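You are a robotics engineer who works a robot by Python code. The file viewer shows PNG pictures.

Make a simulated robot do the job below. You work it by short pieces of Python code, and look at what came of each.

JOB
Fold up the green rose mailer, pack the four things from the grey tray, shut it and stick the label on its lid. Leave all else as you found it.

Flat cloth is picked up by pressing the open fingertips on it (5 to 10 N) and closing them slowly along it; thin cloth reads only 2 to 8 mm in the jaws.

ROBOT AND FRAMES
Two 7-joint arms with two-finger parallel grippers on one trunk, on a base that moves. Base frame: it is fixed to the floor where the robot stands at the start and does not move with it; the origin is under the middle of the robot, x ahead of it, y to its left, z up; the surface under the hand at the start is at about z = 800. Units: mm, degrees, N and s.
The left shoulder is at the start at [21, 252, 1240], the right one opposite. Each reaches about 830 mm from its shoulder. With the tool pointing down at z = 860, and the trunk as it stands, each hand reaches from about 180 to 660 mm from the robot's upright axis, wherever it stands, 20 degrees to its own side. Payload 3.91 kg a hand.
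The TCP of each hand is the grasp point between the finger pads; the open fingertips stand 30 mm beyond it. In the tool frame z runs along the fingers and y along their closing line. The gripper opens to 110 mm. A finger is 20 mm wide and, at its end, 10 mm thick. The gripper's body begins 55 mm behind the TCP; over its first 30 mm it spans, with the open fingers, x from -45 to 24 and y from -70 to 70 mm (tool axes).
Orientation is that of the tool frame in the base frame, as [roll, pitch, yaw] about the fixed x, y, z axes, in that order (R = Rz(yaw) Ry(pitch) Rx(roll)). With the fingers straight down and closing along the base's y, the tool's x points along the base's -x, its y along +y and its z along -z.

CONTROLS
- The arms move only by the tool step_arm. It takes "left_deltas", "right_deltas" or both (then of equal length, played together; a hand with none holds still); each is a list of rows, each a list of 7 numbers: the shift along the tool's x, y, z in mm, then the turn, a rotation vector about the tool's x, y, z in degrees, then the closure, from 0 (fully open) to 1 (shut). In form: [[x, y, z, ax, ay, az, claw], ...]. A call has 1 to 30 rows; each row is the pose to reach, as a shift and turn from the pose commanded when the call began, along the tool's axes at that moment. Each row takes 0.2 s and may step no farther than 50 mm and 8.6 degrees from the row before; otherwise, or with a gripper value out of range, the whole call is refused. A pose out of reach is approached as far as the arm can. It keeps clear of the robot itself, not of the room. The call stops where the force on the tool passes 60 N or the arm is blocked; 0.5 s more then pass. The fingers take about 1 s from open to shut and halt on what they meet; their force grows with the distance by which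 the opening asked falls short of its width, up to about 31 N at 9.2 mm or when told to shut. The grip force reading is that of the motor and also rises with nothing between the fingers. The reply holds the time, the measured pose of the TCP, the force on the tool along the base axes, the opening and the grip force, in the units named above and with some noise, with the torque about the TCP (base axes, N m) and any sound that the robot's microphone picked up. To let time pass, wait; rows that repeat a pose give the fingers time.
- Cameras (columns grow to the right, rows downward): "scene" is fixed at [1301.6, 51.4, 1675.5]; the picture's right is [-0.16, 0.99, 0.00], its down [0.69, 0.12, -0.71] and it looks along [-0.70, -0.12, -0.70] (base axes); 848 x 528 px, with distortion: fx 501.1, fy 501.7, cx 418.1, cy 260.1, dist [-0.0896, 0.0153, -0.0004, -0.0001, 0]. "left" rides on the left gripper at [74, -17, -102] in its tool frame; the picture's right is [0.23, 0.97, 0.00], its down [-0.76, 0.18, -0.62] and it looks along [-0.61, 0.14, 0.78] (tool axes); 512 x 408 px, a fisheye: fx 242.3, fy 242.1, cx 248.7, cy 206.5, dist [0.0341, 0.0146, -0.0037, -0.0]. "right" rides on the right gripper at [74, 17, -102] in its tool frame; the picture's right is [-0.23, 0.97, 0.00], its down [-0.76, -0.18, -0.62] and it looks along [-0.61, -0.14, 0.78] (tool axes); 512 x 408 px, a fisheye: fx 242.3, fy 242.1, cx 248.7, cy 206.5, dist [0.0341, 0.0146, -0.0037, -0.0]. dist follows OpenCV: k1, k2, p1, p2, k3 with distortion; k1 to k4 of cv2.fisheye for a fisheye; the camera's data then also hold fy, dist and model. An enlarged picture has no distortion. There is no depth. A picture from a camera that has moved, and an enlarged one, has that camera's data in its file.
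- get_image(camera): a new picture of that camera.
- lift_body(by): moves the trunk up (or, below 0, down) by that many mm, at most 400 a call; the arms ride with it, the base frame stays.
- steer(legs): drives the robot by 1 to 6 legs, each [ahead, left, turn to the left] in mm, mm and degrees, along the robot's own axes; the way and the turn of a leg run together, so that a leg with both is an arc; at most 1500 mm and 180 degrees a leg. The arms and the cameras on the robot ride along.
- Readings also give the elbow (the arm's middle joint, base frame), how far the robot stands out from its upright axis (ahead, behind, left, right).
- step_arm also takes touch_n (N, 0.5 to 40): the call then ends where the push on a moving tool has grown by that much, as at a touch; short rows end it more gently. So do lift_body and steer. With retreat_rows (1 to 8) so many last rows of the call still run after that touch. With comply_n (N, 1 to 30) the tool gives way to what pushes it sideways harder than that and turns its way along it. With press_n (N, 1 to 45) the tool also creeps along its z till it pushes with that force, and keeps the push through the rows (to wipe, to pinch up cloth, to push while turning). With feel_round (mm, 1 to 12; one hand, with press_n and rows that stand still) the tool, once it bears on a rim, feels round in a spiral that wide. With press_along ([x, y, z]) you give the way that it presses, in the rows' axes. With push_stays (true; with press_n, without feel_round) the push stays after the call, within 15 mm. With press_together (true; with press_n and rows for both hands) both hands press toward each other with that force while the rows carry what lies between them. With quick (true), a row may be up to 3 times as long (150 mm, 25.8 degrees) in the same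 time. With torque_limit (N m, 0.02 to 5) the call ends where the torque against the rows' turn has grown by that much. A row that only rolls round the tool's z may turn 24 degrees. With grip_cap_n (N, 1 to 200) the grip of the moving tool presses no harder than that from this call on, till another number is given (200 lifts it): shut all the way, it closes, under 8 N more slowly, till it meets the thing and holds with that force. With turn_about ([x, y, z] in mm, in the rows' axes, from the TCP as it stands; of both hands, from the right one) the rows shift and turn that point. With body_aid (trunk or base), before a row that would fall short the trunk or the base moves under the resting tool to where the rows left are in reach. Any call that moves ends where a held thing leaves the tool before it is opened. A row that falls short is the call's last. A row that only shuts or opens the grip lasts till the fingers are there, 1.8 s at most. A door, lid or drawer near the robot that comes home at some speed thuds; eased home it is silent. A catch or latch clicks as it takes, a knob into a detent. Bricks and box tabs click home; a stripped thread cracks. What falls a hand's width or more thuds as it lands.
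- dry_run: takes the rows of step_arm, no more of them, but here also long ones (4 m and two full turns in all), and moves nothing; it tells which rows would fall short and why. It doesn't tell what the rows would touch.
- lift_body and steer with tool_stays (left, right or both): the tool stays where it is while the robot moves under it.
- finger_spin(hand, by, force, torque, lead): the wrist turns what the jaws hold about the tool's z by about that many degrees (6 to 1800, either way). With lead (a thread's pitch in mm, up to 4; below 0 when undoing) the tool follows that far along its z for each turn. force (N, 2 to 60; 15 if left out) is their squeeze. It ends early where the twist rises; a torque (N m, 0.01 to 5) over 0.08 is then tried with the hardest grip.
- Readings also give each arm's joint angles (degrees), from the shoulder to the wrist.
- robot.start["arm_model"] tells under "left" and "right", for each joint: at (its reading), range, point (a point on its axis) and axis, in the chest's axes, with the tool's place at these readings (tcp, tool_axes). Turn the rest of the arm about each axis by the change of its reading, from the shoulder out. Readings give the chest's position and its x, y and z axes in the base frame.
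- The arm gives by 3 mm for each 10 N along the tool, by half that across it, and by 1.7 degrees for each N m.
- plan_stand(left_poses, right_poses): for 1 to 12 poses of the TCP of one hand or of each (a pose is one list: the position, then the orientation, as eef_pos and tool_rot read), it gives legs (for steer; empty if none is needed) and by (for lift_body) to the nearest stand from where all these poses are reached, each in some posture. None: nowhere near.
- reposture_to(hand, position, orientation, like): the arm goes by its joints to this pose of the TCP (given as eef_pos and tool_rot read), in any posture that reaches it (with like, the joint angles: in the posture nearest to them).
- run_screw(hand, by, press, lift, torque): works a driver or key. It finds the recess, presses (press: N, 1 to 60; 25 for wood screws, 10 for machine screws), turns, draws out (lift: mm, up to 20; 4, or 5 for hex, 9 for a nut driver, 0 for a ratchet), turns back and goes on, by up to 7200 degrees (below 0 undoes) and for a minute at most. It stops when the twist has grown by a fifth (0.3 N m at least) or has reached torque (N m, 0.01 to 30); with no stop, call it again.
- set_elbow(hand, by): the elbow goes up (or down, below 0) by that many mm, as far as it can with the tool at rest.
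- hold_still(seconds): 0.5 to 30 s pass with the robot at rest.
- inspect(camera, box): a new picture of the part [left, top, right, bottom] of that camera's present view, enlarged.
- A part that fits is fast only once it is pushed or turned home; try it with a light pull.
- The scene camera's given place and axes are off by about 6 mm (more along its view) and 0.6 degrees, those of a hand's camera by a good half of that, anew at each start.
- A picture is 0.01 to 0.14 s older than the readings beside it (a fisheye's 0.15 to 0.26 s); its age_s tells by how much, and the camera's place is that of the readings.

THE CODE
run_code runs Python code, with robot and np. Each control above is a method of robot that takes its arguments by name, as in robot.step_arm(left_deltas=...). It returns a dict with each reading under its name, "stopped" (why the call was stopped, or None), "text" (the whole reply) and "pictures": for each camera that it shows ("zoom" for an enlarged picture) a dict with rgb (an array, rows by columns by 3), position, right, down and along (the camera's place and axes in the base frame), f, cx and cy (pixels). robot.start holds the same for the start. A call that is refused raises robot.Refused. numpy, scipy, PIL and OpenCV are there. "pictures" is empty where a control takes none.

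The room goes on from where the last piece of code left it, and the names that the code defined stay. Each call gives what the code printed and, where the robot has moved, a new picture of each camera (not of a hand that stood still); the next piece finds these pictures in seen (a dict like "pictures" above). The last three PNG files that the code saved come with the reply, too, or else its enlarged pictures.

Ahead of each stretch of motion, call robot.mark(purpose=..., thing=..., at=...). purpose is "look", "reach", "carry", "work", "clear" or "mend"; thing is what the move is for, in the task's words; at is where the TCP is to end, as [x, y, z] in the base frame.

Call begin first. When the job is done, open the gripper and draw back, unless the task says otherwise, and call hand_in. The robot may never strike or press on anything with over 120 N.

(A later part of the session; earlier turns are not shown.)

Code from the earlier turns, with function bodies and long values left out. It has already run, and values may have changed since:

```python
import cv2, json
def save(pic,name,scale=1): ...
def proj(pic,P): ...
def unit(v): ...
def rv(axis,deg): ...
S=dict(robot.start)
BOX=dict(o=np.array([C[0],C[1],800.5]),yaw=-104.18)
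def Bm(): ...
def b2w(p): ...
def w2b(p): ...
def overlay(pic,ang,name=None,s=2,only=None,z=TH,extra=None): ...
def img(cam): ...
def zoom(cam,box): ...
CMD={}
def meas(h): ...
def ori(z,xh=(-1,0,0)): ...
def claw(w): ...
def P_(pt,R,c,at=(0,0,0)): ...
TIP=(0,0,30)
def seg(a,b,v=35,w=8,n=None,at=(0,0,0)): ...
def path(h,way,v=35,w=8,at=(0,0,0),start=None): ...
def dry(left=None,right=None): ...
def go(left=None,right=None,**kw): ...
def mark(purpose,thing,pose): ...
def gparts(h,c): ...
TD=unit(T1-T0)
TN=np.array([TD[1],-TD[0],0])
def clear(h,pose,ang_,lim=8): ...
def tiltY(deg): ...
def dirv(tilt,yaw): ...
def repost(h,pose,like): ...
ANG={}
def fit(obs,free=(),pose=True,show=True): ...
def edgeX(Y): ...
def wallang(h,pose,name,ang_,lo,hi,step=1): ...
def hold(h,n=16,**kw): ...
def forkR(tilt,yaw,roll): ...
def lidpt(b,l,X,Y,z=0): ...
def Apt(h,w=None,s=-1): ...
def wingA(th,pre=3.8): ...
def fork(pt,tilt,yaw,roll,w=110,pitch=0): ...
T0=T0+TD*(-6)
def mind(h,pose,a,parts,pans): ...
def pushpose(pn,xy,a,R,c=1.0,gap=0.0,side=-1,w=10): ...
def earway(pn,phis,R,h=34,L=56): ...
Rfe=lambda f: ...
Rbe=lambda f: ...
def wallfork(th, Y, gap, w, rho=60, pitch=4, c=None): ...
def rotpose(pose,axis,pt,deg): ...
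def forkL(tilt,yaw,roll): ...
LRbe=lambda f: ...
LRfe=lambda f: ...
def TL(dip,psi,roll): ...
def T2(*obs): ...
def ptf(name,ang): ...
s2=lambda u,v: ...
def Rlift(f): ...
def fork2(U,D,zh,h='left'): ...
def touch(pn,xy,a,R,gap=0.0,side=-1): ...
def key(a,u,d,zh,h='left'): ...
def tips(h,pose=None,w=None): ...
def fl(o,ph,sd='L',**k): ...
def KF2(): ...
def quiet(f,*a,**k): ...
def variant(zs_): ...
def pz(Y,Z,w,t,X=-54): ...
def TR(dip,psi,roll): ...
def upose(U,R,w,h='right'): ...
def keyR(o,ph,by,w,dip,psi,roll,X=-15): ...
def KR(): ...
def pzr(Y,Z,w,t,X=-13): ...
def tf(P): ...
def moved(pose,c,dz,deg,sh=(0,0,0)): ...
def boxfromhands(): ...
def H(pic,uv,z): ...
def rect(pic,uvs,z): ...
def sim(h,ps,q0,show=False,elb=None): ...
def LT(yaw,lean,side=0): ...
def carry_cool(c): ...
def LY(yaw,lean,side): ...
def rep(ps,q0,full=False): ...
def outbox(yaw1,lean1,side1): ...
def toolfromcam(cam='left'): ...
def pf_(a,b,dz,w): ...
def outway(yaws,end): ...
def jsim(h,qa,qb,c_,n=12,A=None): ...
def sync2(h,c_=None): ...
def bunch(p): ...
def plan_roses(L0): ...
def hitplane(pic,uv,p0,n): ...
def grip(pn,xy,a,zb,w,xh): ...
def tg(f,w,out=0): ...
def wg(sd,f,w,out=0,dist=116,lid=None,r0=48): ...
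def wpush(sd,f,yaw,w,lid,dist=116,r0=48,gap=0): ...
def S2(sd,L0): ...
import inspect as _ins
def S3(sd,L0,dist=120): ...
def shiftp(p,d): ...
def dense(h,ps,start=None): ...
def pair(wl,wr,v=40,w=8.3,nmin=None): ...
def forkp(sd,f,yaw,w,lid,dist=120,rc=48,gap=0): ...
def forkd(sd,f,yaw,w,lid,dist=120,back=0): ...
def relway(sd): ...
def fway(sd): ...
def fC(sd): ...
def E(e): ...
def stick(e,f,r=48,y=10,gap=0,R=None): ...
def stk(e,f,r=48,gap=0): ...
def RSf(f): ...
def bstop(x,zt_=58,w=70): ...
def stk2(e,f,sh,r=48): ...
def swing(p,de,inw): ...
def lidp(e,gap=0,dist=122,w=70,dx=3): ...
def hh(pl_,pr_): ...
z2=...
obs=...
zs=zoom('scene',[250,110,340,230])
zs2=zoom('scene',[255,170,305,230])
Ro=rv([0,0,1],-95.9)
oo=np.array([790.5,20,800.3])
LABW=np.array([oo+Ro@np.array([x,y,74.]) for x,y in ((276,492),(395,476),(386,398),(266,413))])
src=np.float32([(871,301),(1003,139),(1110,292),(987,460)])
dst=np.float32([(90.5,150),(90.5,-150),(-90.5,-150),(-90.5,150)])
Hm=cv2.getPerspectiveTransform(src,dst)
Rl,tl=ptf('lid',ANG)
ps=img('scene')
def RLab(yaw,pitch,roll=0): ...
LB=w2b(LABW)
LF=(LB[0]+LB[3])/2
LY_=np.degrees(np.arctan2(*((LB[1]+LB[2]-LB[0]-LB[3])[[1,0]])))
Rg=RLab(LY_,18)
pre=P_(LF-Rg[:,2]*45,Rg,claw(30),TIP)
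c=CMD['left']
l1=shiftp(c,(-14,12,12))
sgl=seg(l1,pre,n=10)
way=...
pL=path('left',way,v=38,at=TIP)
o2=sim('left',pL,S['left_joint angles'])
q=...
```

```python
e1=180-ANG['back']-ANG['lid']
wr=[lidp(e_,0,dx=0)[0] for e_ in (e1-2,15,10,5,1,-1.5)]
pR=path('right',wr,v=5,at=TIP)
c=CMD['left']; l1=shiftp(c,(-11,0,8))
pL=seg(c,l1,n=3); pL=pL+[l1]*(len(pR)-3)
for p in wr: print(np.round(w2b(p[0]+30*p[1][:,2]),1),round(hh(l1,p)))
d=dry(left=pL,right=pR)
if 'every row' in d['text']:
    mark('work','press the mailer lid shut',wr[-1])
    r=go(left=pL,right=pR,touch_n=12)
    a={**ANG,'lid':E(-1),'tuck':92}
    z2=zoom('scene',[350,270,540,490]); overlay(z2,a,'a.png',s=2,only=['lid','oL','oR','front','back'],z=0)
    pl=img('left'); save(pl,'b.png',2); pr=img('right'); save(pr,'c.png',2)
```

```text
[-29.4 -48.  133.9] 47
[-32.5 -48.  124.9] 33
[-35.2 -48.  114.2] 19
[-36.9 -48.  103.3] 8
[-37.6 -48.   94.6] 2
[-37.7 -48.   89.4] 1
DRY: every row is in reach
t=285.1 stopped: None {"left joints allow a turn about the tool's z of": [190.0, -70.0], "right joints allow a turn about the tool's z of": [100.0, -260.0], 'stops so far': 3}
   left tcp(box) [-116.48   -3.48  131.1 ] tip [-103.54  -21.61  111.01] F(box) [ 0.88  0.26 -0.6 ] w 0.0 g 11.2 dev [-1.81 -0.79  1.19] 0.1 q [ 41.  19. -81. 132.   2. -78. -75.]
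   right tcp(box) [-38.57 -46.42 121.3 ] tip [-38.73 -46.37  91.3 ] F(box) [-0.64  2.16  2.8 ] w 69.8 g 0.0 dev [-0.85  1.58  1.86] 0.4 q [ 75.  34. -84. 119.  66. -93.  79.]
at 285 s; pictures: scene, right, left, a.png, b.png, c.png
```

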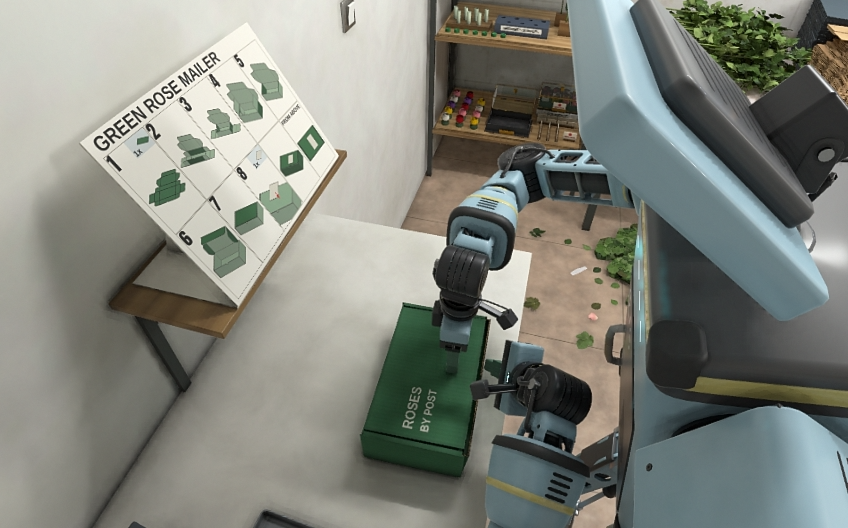

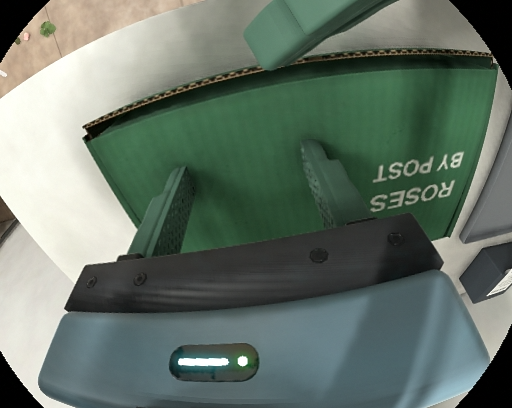

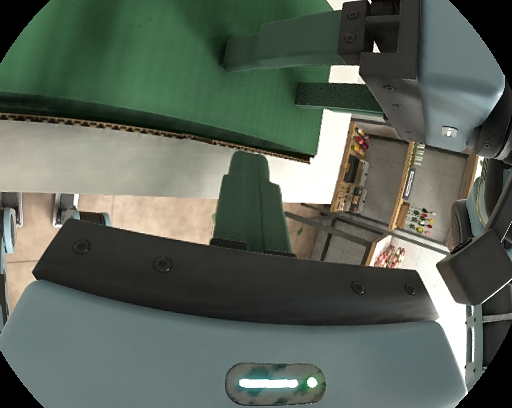

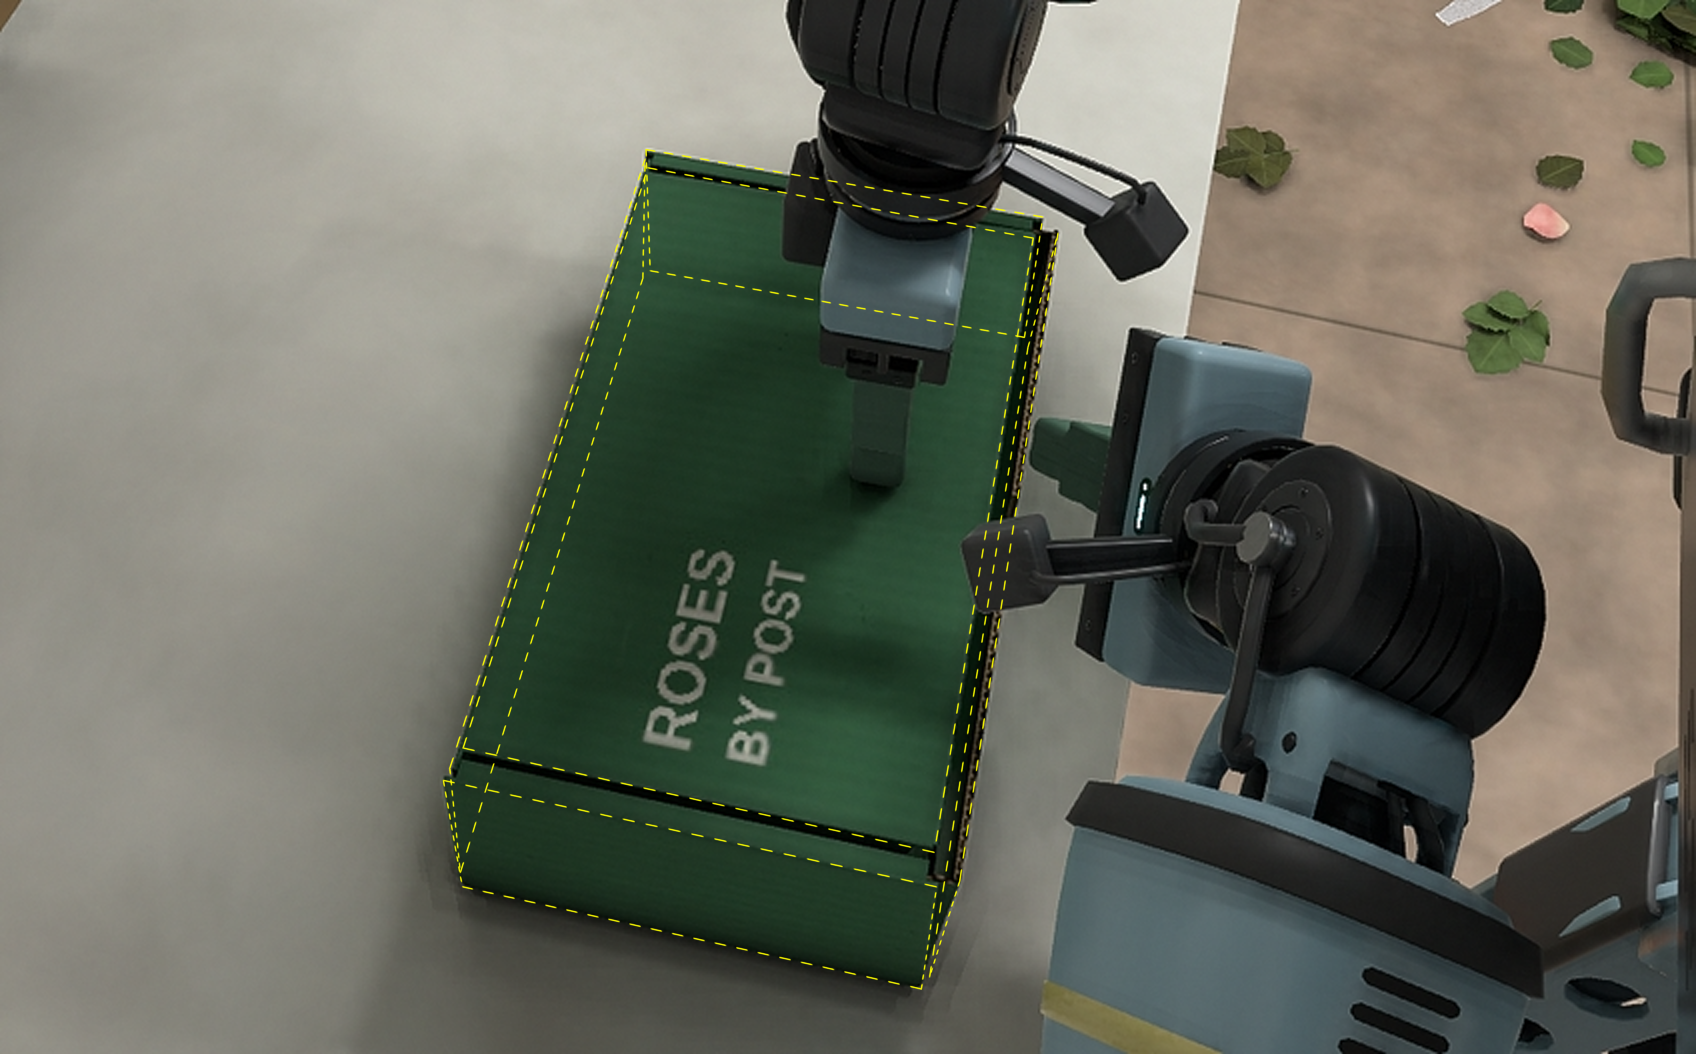

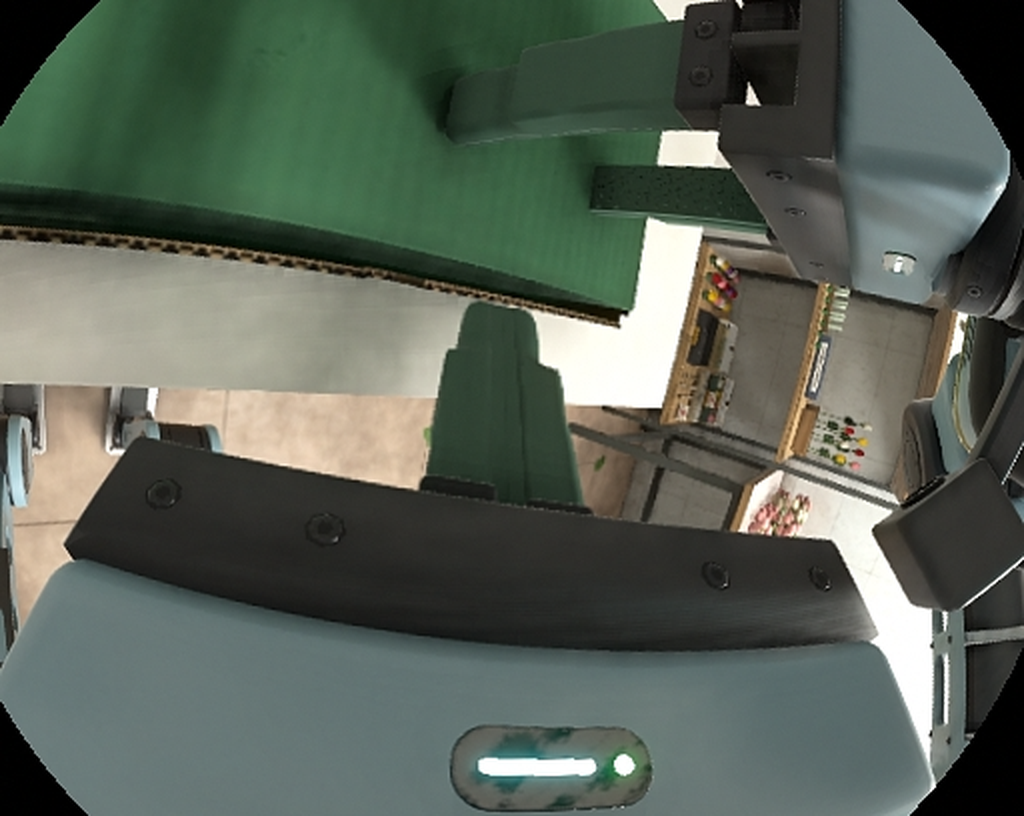

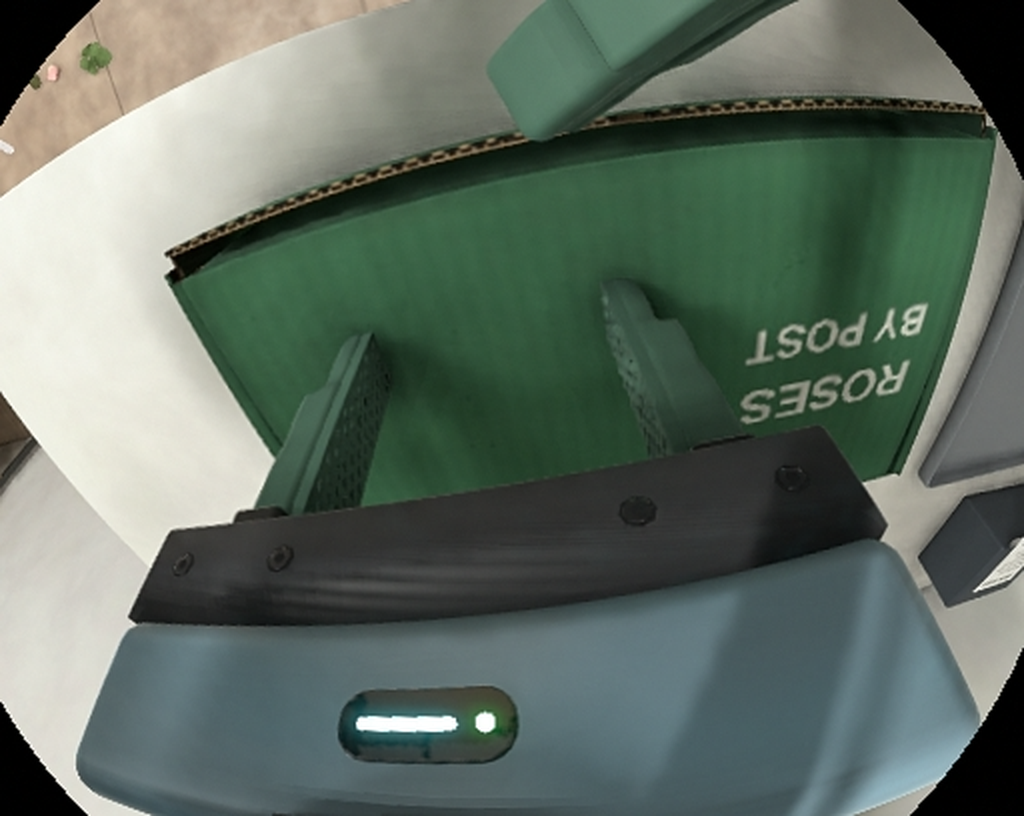

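```python
ANG.update(lid=E(-1),tuck=92)
def route(v1,v2,v3,f,pre,c=None):
    c=CMD['left'] if c is None else c; sgl=seg(c,pre,n=20)
    Rk=lambda k: Bm().T@(c[1] if k==0 else sgl[k-1][1])
    way=[P_(v1,Rk(f[0]),claw(3),TIP),P_(v2,Rk(f[1]),claw(12),TIP),P_(v3,Rk(f[2]),claw(24),TIP),pre]
    return path('left',way,v=40,at=TIP,start=c)
import itertools,time
t0=time.time(); res=[]
for v1,v2,v3,f in itertools.product([(-85,35,118)],[(0,110,125),(30,110,130),(-10,140,125)],[(150,290,120),(180,290,125)],[(0,2,8),(1,5,12),(2,8,16),(0,0,4)]):
    ps_=route(v1,v2,v3,f,pre); o=sim('left',ps_,S['left_joint angles']); Q=np.array([q for q,e in o]); El=np.array([e for q,e in o])
    res.append((El[:,1].max(),Q[:,3].max(),len(ps_),v2,v3,f,np.round(Q[-1]),np.round(El[-1])))
    if time.time()-t0>100: break
for r_ in sorted(res,key=lambda r:r[0])[:10]: print(np.round(r_[0]),np.round(r_[1]),r_[2:])
print(time.time()-t0)
```

```text
592.0 138.0 (17, (30, 110, 130), (180, 290, 125), (2, 8, 16), array([ 19.,  54., -28.,  95., -14., -16., -20.]), array([-258.,  591.,  237.]))
595.0 138.0 (17, (0, 110, 125), (180, 290, 125), (2, 8, 16), array([ 20.,  54., -29.,  95., -16., -17., -17.]), array([-256.,  593.,  240.]))
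596.0 140.0 (18, (-10, 140, 125), (180, 290, 125), (2, 8, 16), array([ 20.,  55., -30.,  95., -18., -17., -15.]), array([-255.,  594.,  243.]))
597.0 138.0 (17, (30, 110, 130), (150, 290, 120), (2, 8, 16), array([ 20.,  54., -29.,  95., -17., -17., -17.]), array([-256.,  593.,  241.]))
600.0 138.0 (16, (0, 110, 125), (150, 290, 120), (2, 8, 16), array([ 21.,  55., -30.,  95., -19., -17., -14.]), array([-254.,  595.,  244.]))
600.0 138.0 (17, (30, 110, 130), (180, 290, 125), (1, 5, 12), array([ 17.,  51., -22.,  95.,  -5., -16., -33.]), array([-265.,  581.,  224.]))
601.0 140.0 (17, (-10, 140, 125), (150, 290, 120), (2, 8, 16), array([ 21.,  56., -31.,  95., -20., -17., -12.]), array([-253.,  596.,  246.]))
601.0 138.0 (17, (0, 110, 125), (180, 290, 125), (1, 5, 12), array([ 17.,  51., -23.,  95.,  -7., -16., -30.]), array([-263.,  583.,  227.]))
602.0 140.0 (18, (-10, 140, 125), (180, 290, 125), (1, 5, 12), array([ 18.,  52., -24.,  95.,  -8., -16., -28.]), array([-263.,  585.,  228.]))
607.0 138.0 (17, (30, 110, 130), (150, 290, 120), (1, 5, 12), array([ 18.,  52., -24.,  95.,  -8., -16., -29.]), array([-263.,  584.,  228.]))
4.427198648452759
at 285 s; pictures: none, as the robot has not moved
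```

```python
res=[]
for v1,v2,v3,f in itertools.product([(-85,35,118)],[(30,110,130),(60,110,130),(70,130,130)],[(180,290,125),(200,280,135),(190,330,125)],[(2,8,16),(3,11,18),(3,13,20),(2,9,14)]):
    ps_=route(v1,v2,v3,f,pre); o=sim('left',ps_,S['left_joint angles']); Q=np.array([q for q,e in o]); El=np.array([e for q,e in o])
    res.append((El[:,1].max(),Q[:,3].max(),len(ps_),v2,v3,f,np.round(Q[-1]),np.round(El[-1])))
for r_ in sorted(res,key=lambda r:r[0])[:6]: print(np.round(r_[0]),np.round(r_[1]),r_[2:])
```

```text
588.0 138.0 (17, (70, 130, 130), (200, 280, 135), (2, 8, 16), array([ 18.,  53., -26.,  95., -11., -16., -25.]), array([-260.,  587.,  232.]))
588.0 138.0 (18, (60, 110, 130), (200, 280, 135), (2, 8, 16), array([ 18.,  53., -26.,  95., -11., -16., -24.]), array([-260.,  588.,  233.]))
590.0 138.0 (18, (30, 110, 130), (200, 280, 135), (2, 8, 16), array([ 19.,  53., -27.,  95., -13., -16., -22.]), array([-259.,  589.,  235.]))
590.0 138.0 (17, (70, 130, 130), (180, 290, 125), (2, 8, 16), array([ 19.,  53., -26.,  95., -12., -16., -23.]), array([-260.,  589.,  234.]))
590.0 138.0 (18, (60, 110, 130), (180, 290, 125), (2, 8, 16), array([ 19.,  53., -27.,  95., -13., -16., -22.]), array([-259.,  589.,  235.]))
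591.0 138.0 (17, (70, 130, 130), (200, 280, 135), (2, 9, 14), array([ 18.,  52., -25.,  95.,  -9., -16., -27.]), array([-262.,  586.,  230.]))
at 285 s; pictures: none, as the robot has not moved
```

```python
pL=route((-88,35,120),(50,120,135),(195,285,135),(2,8,16),pre)
rc=CMD['right']
print([round(hh(p,rc)) for p in pL[:8]],[clear('left',p,ANG,12) for p in pL[:6]])
o=sim('left',pL,S['left_joint angles']); print(max(e[1] for q,e in o),max(q[3] for q,e in o))
rd=shiftp(rc,(0,0,-3)); pR=[rc]*4+seg(rc,rd,n=3); pR+= [rd]*(len(pL)-len(pR))
d=dry(left=pL,right=pR)
if 'every row' in d['text'] and max(e[1] for q,e in o)<600 and min(hh(p,rc) for p in pL)>5:
    mark('reach','label on its dispenser',pre)
    r=go(left=pL,right=pR)
    print(np.round(w2b(S['left_elbow'])) if 'left_elbow' in S else [k for k in S if 'elbow' in k])
    pl=img('left'); overlay(pl,ANG,'b.png',only=[],extra=list(LABW))
    z2=zoom('scene',[350,270,540,490]); save(z2,'a.png',2)
    zl=zoom('left',[150,40,370,220]); save(zl,'c.png',2)
```

```text
[19, 42, 42, 53, 62, 78, 95, 124] [[], [], [], [], [], []]
589.776241701055 138.83420214767614
DRY: every row is in reach
t=289.5 stopped: None {"left joints allow a turn about the tool's z of": [210.0, -310.0], "right joints allow a turn about the tool's z of": [100.0, -260.0], 'stops so far': 3}
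   left tcp(box) [197.5  457.89  98.6 ] tip [225.62 453.24  89.23] F(box) [-0.27 -0.52  0.  ] w 29.8 g 0.1 dev [-1.59  1.86  1.42] 0.2 q [ 18.  53. -26.  96. -11. -16. -24.]
   right tcp(box) [-37.86 -48.08 118.9 ] tip [-37.86 -48.08  88.9 ] F(box) [-0.03  0.4   1.5 ] w 70.2 g 0.1 dev [-0.13 -0.08  2.46] 0.2 q [ 74.  33. -84. 119.  65. -93.  79.]
[-261.  589.  236.]
at 290 s; pictures: scene, left, b.png, a.png, c.png
```

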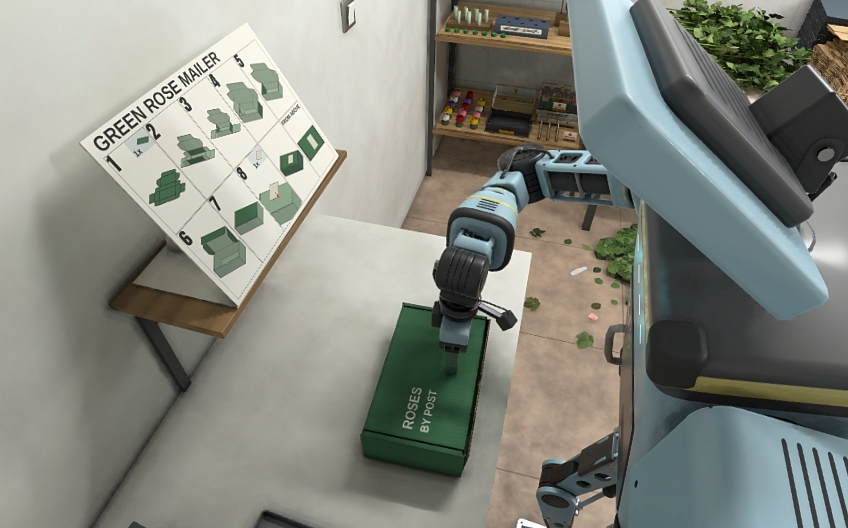

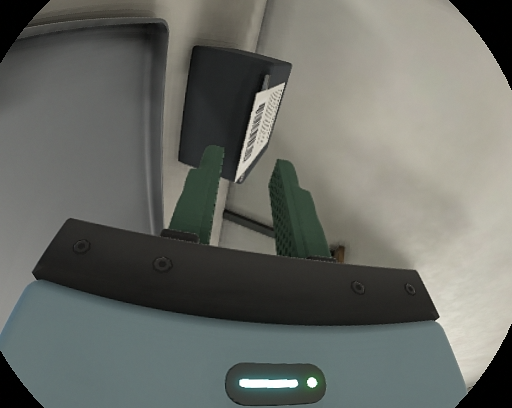

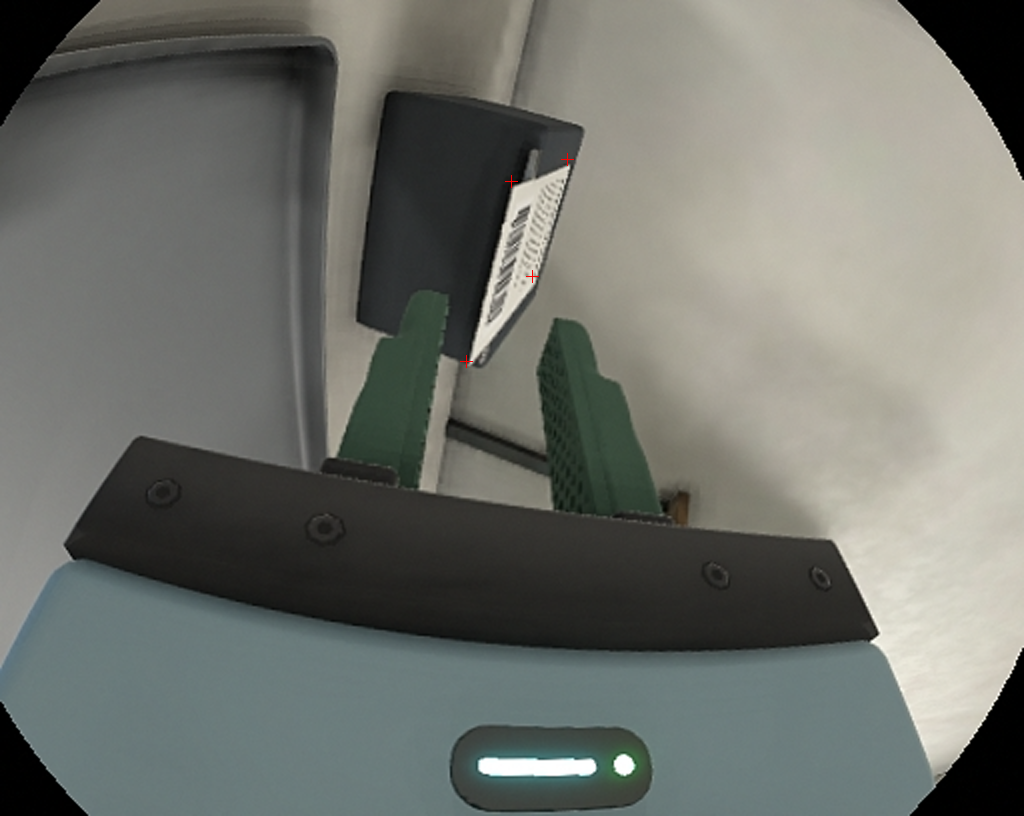

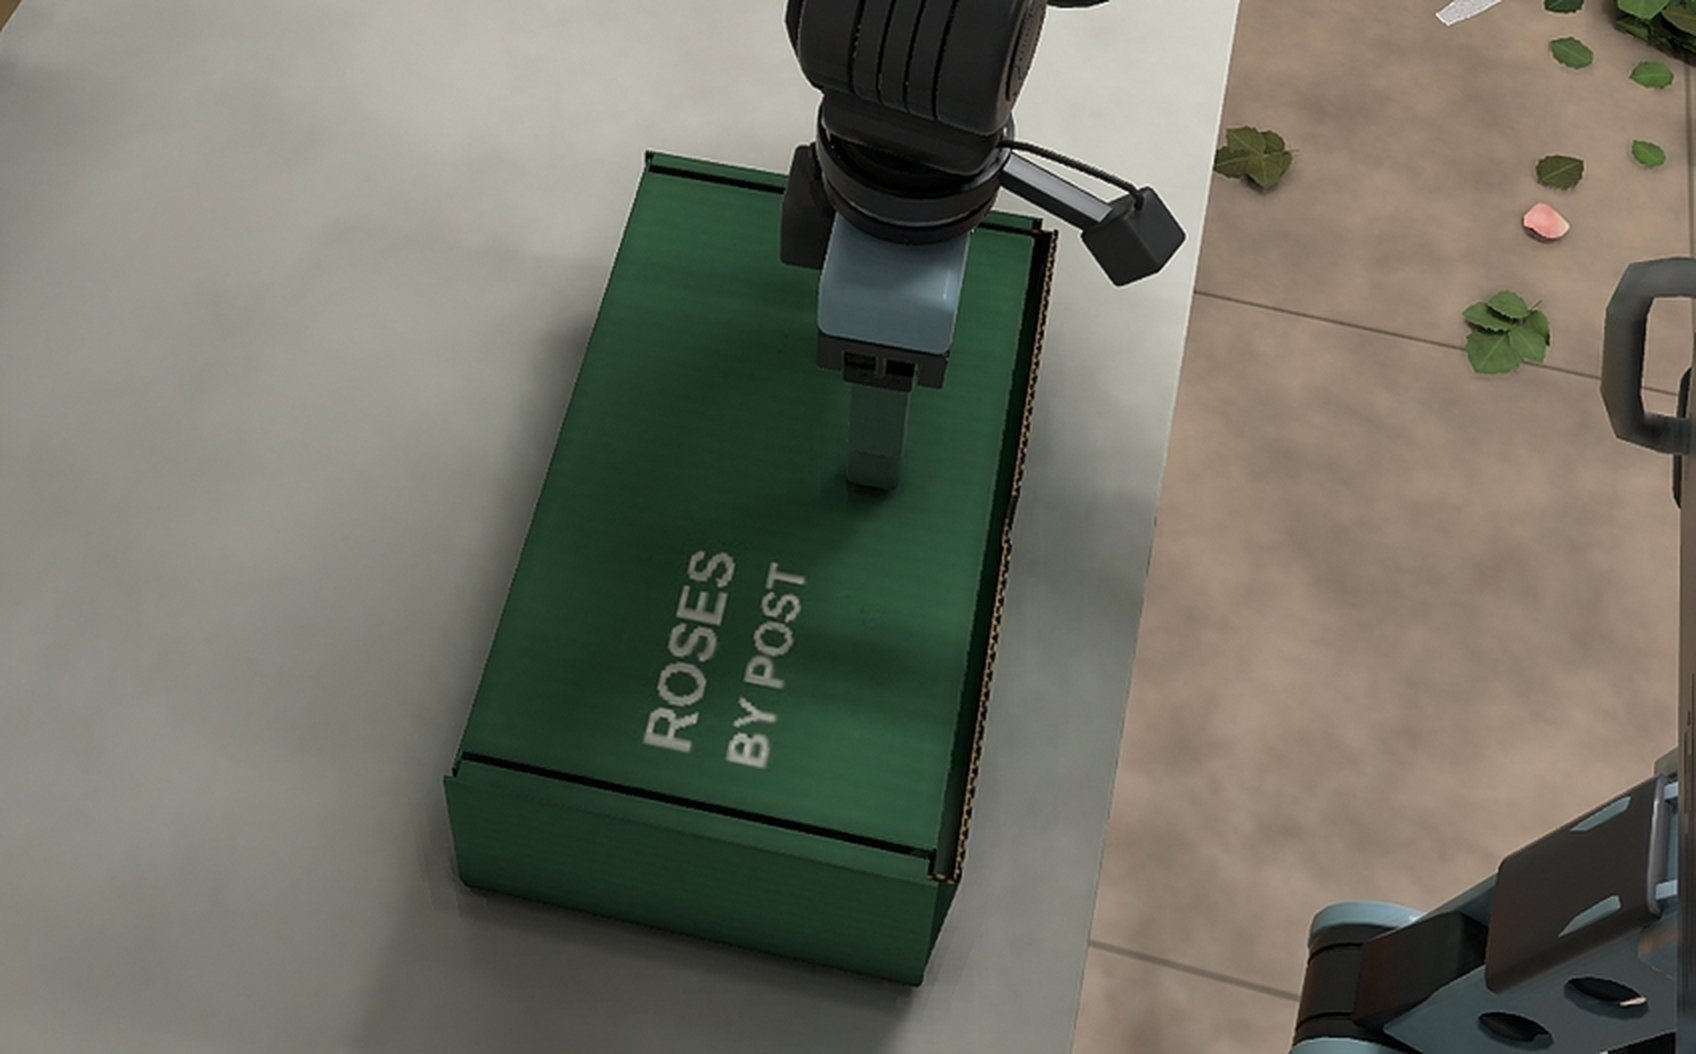

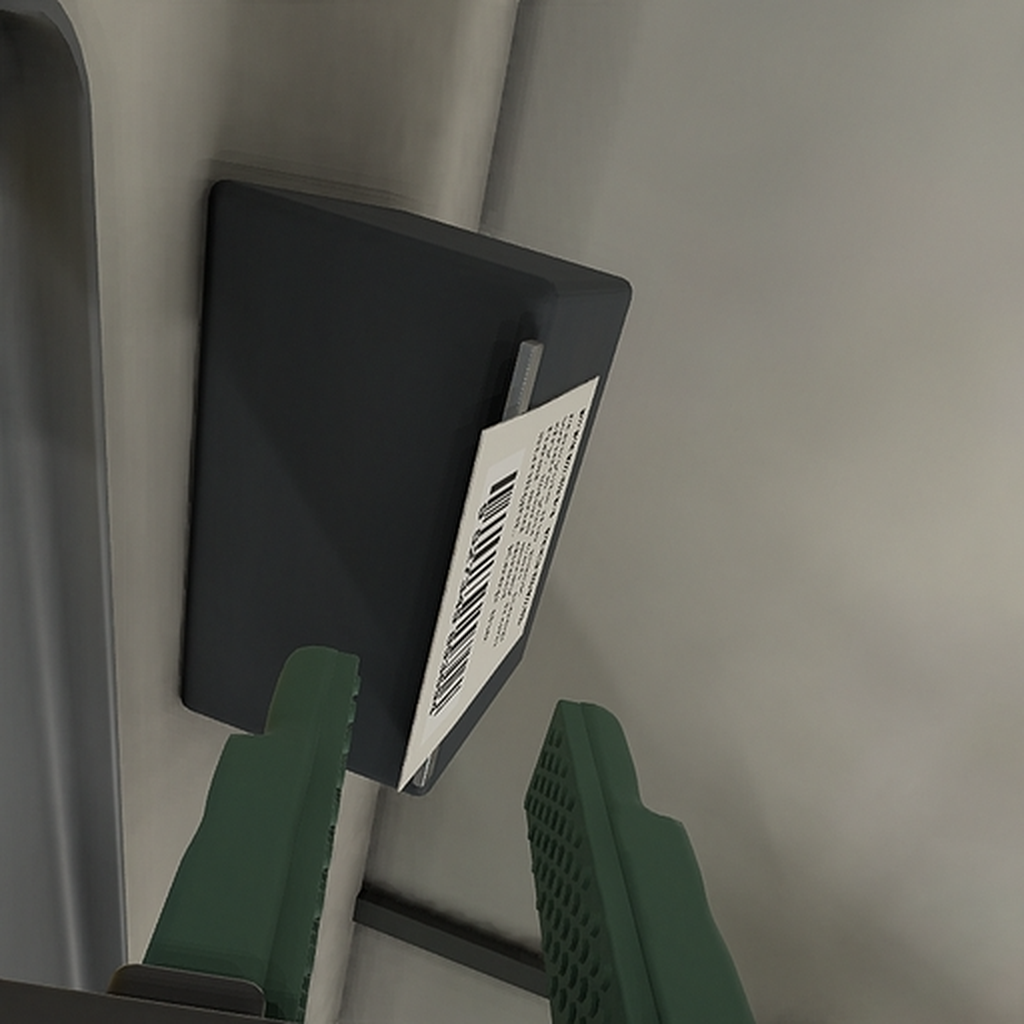

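```python
b1=H(zl,(208,192),0); b2=H(zl,(182,703),0); print('dispenser front bottom',b1,b2,np.linalg.norm(b1-b2))
uvs=[(482,431),(599,376),(521,634),(399,792)]
for zz in (70,72,74,76):
    Pq=np.array([H(zl,u,zz) for u in uvs]); print(zz,np.round(Pq[:,:2]).tolist(),np.round([np.linalg.norm(Pq[i]-Pq[(i+1)%4]) for i in range(4)],1))
n_=unit(np.cross(b2-b1,[0,0,1.]))
for nm,u in (('top-left',(553,290)),('bar',(533,342)),('top-right',(425,796))):
    print(nm,hitplane(zl,s2(*u),b2w(b1),Bm()@n_))
pr=img('right'); save(pr,'a.png',2)
print('finger mid seen/model', proj(pl,meas('left')[0]+meas('left')[1]@np.array([10,-15,30]))*2,proj(pl,meas('left')[0]+meas('left')[1]@np.array([10,15,30]))*2)
print('zoom',proj(zl,meas('left')[0]+meas('left')[1]@np.array([10,-15,30]))*2,proj(zl,meas('left')[0]+meas('left')[1]@np.array([10,15,30]))*2)
```

```text
dispenser front bottom [311.57 494.73   0.  ] [293.52 375.7    0.  ] 120.39126131407058
70 [[298.0, 473.0], [445.0, 445.0], [432.0, 350.0], [287.0, 380.0]] [149.8  95.5 147.4  93.5]
72 [[290.0, 476.0], [431.0, 449.0], [418.0, 359.0], [280.0, 387.0]] [143.3  91.3 141.   89.4]
74 [[282.0, 479.0], [416.0, 454.0], [404.0, 367.0], [272.0, 394.0]] [136.7  87.1 134.5  85.4]
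76 [[273.0, 482.0], [401.0, 458.0], [390.0, 376.0], [264.0, 401.0]] [130.2  83.  128.1  81.3]
top-left [29537.13 -6565.84 -5881.18]
bar [ 9168.19 -2082.16 -1801.59]
top-right [1006.49 -285.58  -79.96]
finger mid seen/model [443.79 294.94] [542.16 315.73]
zoom [349.48 654.7 ] [534.81 695.3 ]
at 290 s; pictures: a.png
```

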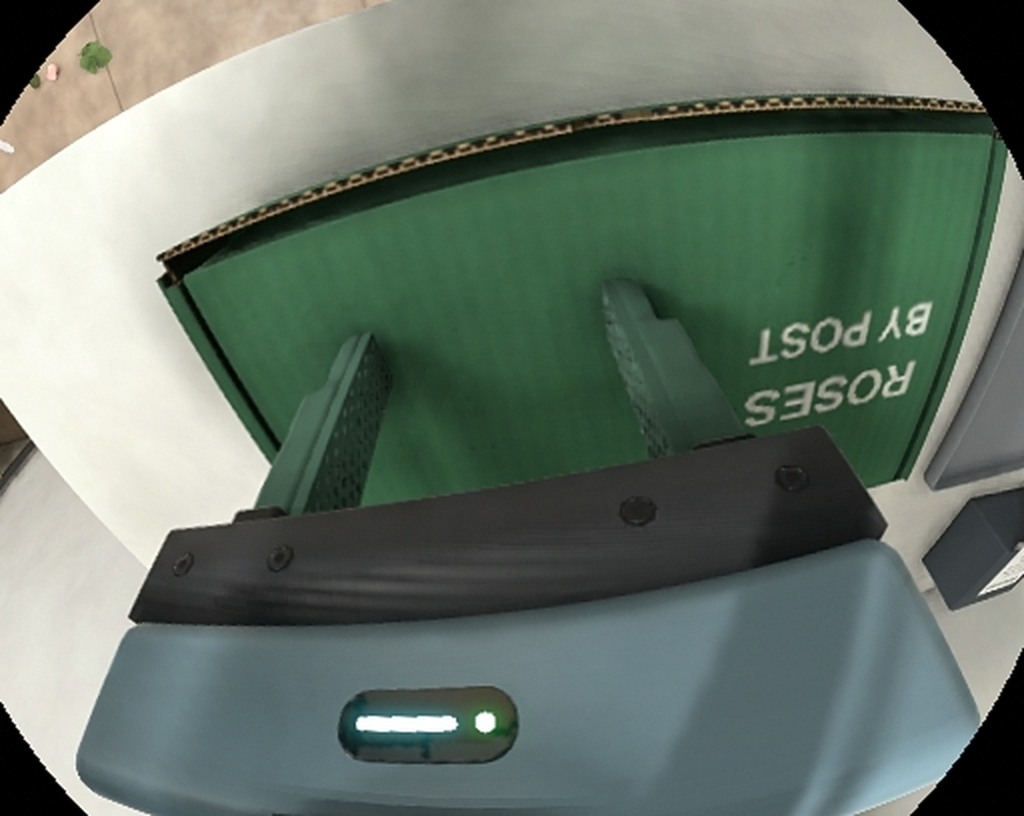

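```python
for nm,u in (('top-left',(553,290)),('bar',(533,342)),('top-right',(425,796))):
    print(nm,np.round(hitplane(zl,s2(*u),b1,n_),1))
from scipy.optimize import least_squares
def frect(x,L=118,W=78.5):
    c=np.array([x[0],x[1],x[2]]); R=rv([0,0,1],x[3])@rv([0,1,0],x[4])
    P=[c+R@np.array(v) for v in ((0,W/2,0),(L,W/2,0),(L,-W/2,0),(0,-W/2,0))]
    return P
def res(x,L,W): return np.concatenate([proj(zl,b2w(p))-np.array(s2(*u)) for p,u in zip(frect(x,L,W),uvs)])
for L_,W_ in ((118,78.5),(120,80),(120,76),(127,80)):
    s_=least_squares(res,[270,444,74,-9,0],args=(L_,W_)); print(L_,W_,np.round(s_.x,1),np.round(np.abs(s_.fun).max(),2))
Rl,tl=ptf('lid',ANG)
for uv in [(644,742),(693,548),(768,767),(806,566)]:
    print(np.round(hitplane(z2,s2(*uv),tl+Rl@np.array([250,0,0]),Rl[:,2]),1))
```

```text
top-left [311.9 496.9  74.9]
bar [310.5 487.5  73.6]
top-right [293.6 376.   75.9]
118 78.5 [267.5 443.3  76.2 -10.   -0.7] 1.47
120 80 [270.5 441.3  75.4 -10.   -0.7] 1.45
120 76 [262.3 446.7  77.5 -10.6  -0.3] 1.85
127 80 [270.2 441.5  75.5 -10.7  -0.3] 1.89
[ 21.9 121.6  91.3]
[22.4 41.2 91.3]
[-23.3 120.8  90.5]
[-21.1  39.   90.5]
at 290 s; pictures: none, as the robot has not moved
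```

```python
LF=np.array([270.5,441.3,75.4]); LYW=-10.0; ld=rv([0,0,1],LYW)@np.array([1,0,0.])
devL=(toolfromcam('left')[0]-CMD['left'][0])@Bm(); print(devL)
Rg=RLab(LYW,8); DEP=17
gp=LF+ld*DEP-devL-2.3*Rg[:,1]
g1=P_(gp-ld*30+np.array([0,0,4.]),RLab(LYW,11),claw(26),TIP); g2=P_(gp,Rg,claw(16),TIP); g3=P_(gp,Rg,1.0,TIP)
pg=path('left',[g1+(18,),g2+(12,),g3],at=TIP)
pe1=P_(gp-ld*12+np.array([0,0,14.]),RLab(LYW,6),1.0,TIP); pe2=P_(gp-ld*70+np.array([0,-10,70.]),RLab(LYW,8),1.0,TIP)
def placep(pitch,h=0,x=-60,y=-20,yaw=0):
    "label's far edge h above the lid; its near edge is to end at x"
    R=RLab(yaw,pitch); far=np.array([x+120,y,91.5+h]); return P_(far-R[:,2]*(120-DEP),R,1.0,TIP)
for pitch in (12,16,20,24):
    way=[pe1+(8,),pe2+(25,),P_((130,200,165),RLab(-20,pitch*0.8),1.0,TIP),P_((20,40,165),RLab(-10,pitch),1.0,TIP),placep(pitch,15),placep(pitch,0)]
    pc=path('left',way,v=40,at=TIP,start=g3); o=sim('left',pg+pc,S['left_joint angles']); Q=np.array([q for q,e in o]); El=np.array([e for q,e in o])
    print(pitch,'elbow',El[:,1].max().round(),'q4',Q[:,3].max().round(),np.round(Q[-1]),np.round(El[-1]),np.round(w2b(way[-1][0]+30*way[-1][1][:,2])),clear('left',way[-1],ANG,20))
    d=dry(left=[g1,g2]+[w_[:3] for w_ in way])
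for (q,e) in o[:len(pg)+6]: print(np.round(q),np.round(e))
print([clear('left',p,ANG,20) for p in pg])
```

```text
[-1.98  1.95  1.32]
12 elbow 572.0 q4 126.0 [ -1. -11. -61.  99. -88. -65. -19.] [-397.  252.  124.] [-41. -20. 113.] ['f--lid 13']
DRY: left hand would fall short: row 7 (row 7: the arm would meet the robot's body; short by 25.0 mm and 2.0 degrees; another posture of the arm reaches the last pose; with body_aid the robot looks for a place from which the rows are in reach)
16 elbow 572.0 q4 128.0 [  3. -10. -64. 103. -79. -72. -24.] [-374.  256.  119.] [-39. -20. 120.] []
DRY: left hand would fall short: row 7 (row 7: the arm would meet the robot's body; short by 11.0 mm and 1.0 degrees; another posture of the arm reaches the last pose; with body_aid the robot looks for a place from which the rows are in reach)
20 elbow 572.0 q4 129.0 [  8.  -9. -67. 105. -71. -79. -28.] [-347.  258.  116.] [-37. -20. 127.] []
DRY: every row is in reach
24 elbow 572.0 q4 130.0 [ 13.  -9. -69. 107. -63. -86. -30.] [-319.  257.  116.] [-34. -20. 133.] []
DRY: every row is in reach
[ 19.  49. -24.  92. -14. -13. -25.] [-258.  572.  216.]
[ 19.  44. -21.  88. -18.  -9. -26.] [-254.  555.  201.]
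[ 20.  40. -19.  84. -21.  -5. -28.] [-249.  536.  186.]
[ 22.  38. -18.  81. -22.  -3. -28.] [-242.  526.  181.]
[ 24.  36. -17.  78. -23.  -1. -29.] [-234.  515.  176.]
[ 25.  33. -16.  75. -24.   1. -30.] [-225.  504.  172.]
[ 25.  33. -16.  75. -24.   1. -30.] [-225.  504.  172.]
[ 24.  33. -15.  76. -24.   1. -30.] [-230.  505.  171.]
[ 23.  33. -14.  78. -24.   1. -31.] [-235.  506.  170.]
[ 22.  33. -13.  79. -24.   1. -31.] [-240.  507.  169.]
[ 19.  37. -14.  85. -23.  -3. -29.] [-253.  524.  176.]
[ 17.  40. -14.  91. -21.  -6. -28.] [-265.  540.  185.]
[ 14.  43. -14.  96. -20. -10. -27.] [-277.  555.  195.]
[[], [], [], [], [], ['body-TABLE 18'], ['body-TABLE 18']]
at 290 s; pictures: scene
```

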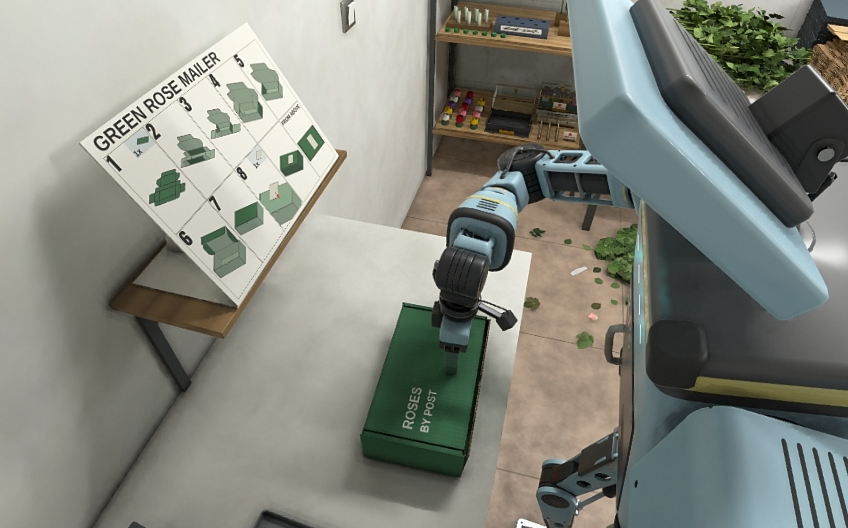

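```python
def Rtool(lyaw,lpitch,dl): return rv([0,0,1],lyaw)@rv([0,1,0],lpitch)@rv([0,0,1],dl)@ori((1,0,0),(0,1,0))
def labpose(front,lyaw,lpitch,dl,c_,off=(17,0),back=0):
    Rl_=rv([0,0,1],lyaw)@rv([0,1,0],lpitch); R=Rtool(lyaw,lpitch,dl)
    return P_(np.array(front)+Rl_@np.array([off[0],off[1],0])-back*R[:,2],R,c_,TIP)
def placed(pitch,h,dl,off,c_=1.0,back=0,y=-20):
    far=np.array([60,y,91.5+h]); return labpose(far-rv([0,1,0],pitch)@np.array([120,0,0]),0,pitch,dl,c_,off,back)
for dl,off in ((-20,(17,0)),(-25,(17,10)),(-30,(17,10)),(-35,(16,15))):
    F0=LF-devL-np.array([0,0,2.3])
    g1=labpose(F0+[0,0,4],LYW,11,dl*0.7,claw(26),off,30); g2=labpose(F0,LYW,9,dl,claw(16),off); g3=labpose(F0,LYW,9,dl,1.0,off)
    pg=path('left',[g1+(18,),g2+(12,),g3],at=TIP)
    way=[labpose(F0-ld*12+[0,0,14],LYW,7,dl,1.0,off)+(8,),labpose(F0-ld*60+[0,-40,70],LYW,8,dl,1.0,off)+(25,),labpose((110,200,165),-8,10,dl,1.0,off),labpose((-10,40,150),-3,10,dl,1.0,off),placed(10,15,dl,off),placed(10,0,dl,off),placed(10,0,dl,off,0.9,30)]
    pc=path('left',way,v=40,at=TIP,start=g3); o=sim('left',pg+pc,S['left_joint angles']); Q=np.array([q for q,e in o]); El=np.array([e for q,e in o])
    print(dl,off,'n',len(pg),'elbow',El[:,1].max().round(),'q4',Q[:,3].max().round(),np.round(Q[len(pg)]),np.round(Q[-1]),np.round(El[-1]),clear('left',way[-2],ANG,20),clear('left',g2,ANG,20))
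    d=dry(left=[g1,g2]+[w_[:3] for w_ in way])
```

```text
-20 (17, 0) n 7 elbow 596.0 q4 126.0 [ 37.  45. -35.  60. -14.  27. -26.] [ -8.   2. -58. 114. -79. -42. -24.] [-430.  330.  122.] ['f+-lid 19', 'f--front 16', 'f--lid 8', 'f--tuck 15'] ['body-TABLE 15']
DRY: every row is in reach
-25 (17, 10) n 7 elbow 602.0 q4 127.0 [ 42.  45. -39.  52. -14.  38. -24.] [ -9.   6. -54. 118. -72. -36. -28.] [-433.  353.  123.] ['f+-lid 18', 'f--front 16', 'f--lid 8', 'f--tuck 15', 'body-front 18', 'cam-front 17'] ['body-TABLE 14']
DRY: every row is in reach
-30 (17, 10) n 7 elbow 605.0 q4 127.0 [ 47.  43. -43.  43. -15.  47. -23.] [ -7.   9. -54. 119. -65. -32. -31.] [-422.  373.  122.] ['f+-lid 18', 'f--front 16', 'f--lid 8', 'f--tuck 15', 'body-front 12', 'body-tuck 19', 'cam-front 5', 'cam-lid 14', 'cam-tuck 15', 'cam-feL 9', 'cam-oL 13', 'cam-sL 15', 'cam-iL 15'] ['body-TABLE 14']
DRY: every row is in reach
-35 (16, 15) n 8 elbow 607.0 q4 127.0 [ 54.  39. -47.  28. -17.  60. -23.] [ -5.  14. -53. 122. -57. -29. -33.] [-405.  401.  122.] ['f+-lid 18', 'f--front 16', 'f--lid 7', 'f--tuck 15', 'body-front 8', 'body-lid 17', 'body-tuck 15', 'cam-front 0', 'cam-lid 9', 'cam-tuck 10', 'cam-feL 0', 'cam-wL 12', 'cam-oL 0', 'cam-sL 4', 'cam-iL 8'] ['body-TABLE 13']
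DRY: every row is in reach
at 290 s; pictures: scene
```

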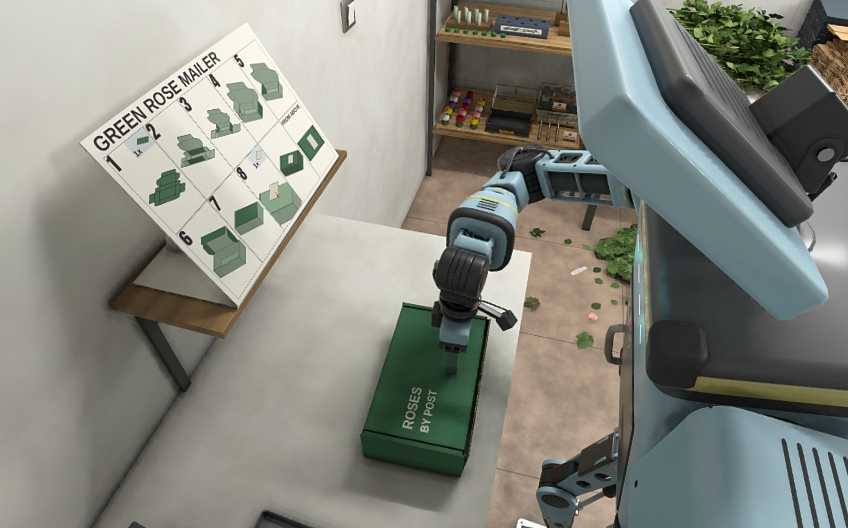

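```python
dl,off=-20,(17,0)
F0=LF-devL-np.array([0,0,2.3])
g1=labpose(F0+[0,0,4],LYW,11,dl*0.7,claw(26),off,30); g2=labpose(F0,LYW,9.5,dl,claw(18),off); g3=labpose(F0,LYW,9.5,dl,1.0,off)
pg=path('left',[g1+(18,),g2+(12,),g3,g3],at=TIP)
o=sim('left',pg,S['left_joint angles']); print([round(e[1]) for q,e in o])
mark('reach','label on its dispenser',g3)
r=go(left=pg,grip_cap_n=15)
print(np.round(w2b(S['left_elbow'])),S['left_ft_torque'])
pl=img('left'); save(pl,'b.png',2); zl=zoom('left',[150,40,370,220]); save(zl,'c.png',2)
```

```text
[583, 577, 568, 562, 554, 544, 544, 544]
t=292.7 stopped: None {'left_mean force': [0.89, -1.18, 8.29], 'right_mean force': [0.21, -0.3, 1.44], "left joints allow a turn about the tool's z of": [170.0, -230.0], 'stops so far': 3}
   left tcp(box) [262.61 450.88  78.5 ] tip [288.17 435.8   74.18] F(box) [0.65 0.84 8.1 ] w 4.0 g 16.5 dev [-0.79 -0.49  4.87] 0.8 q [ 38.  44. -36.  59. -14.  28. -25.]
[-183.  544.  228.] [-0.46, 0.11, 0.04]
at 293 s; pictures: scene, left, b.png, c.png
```

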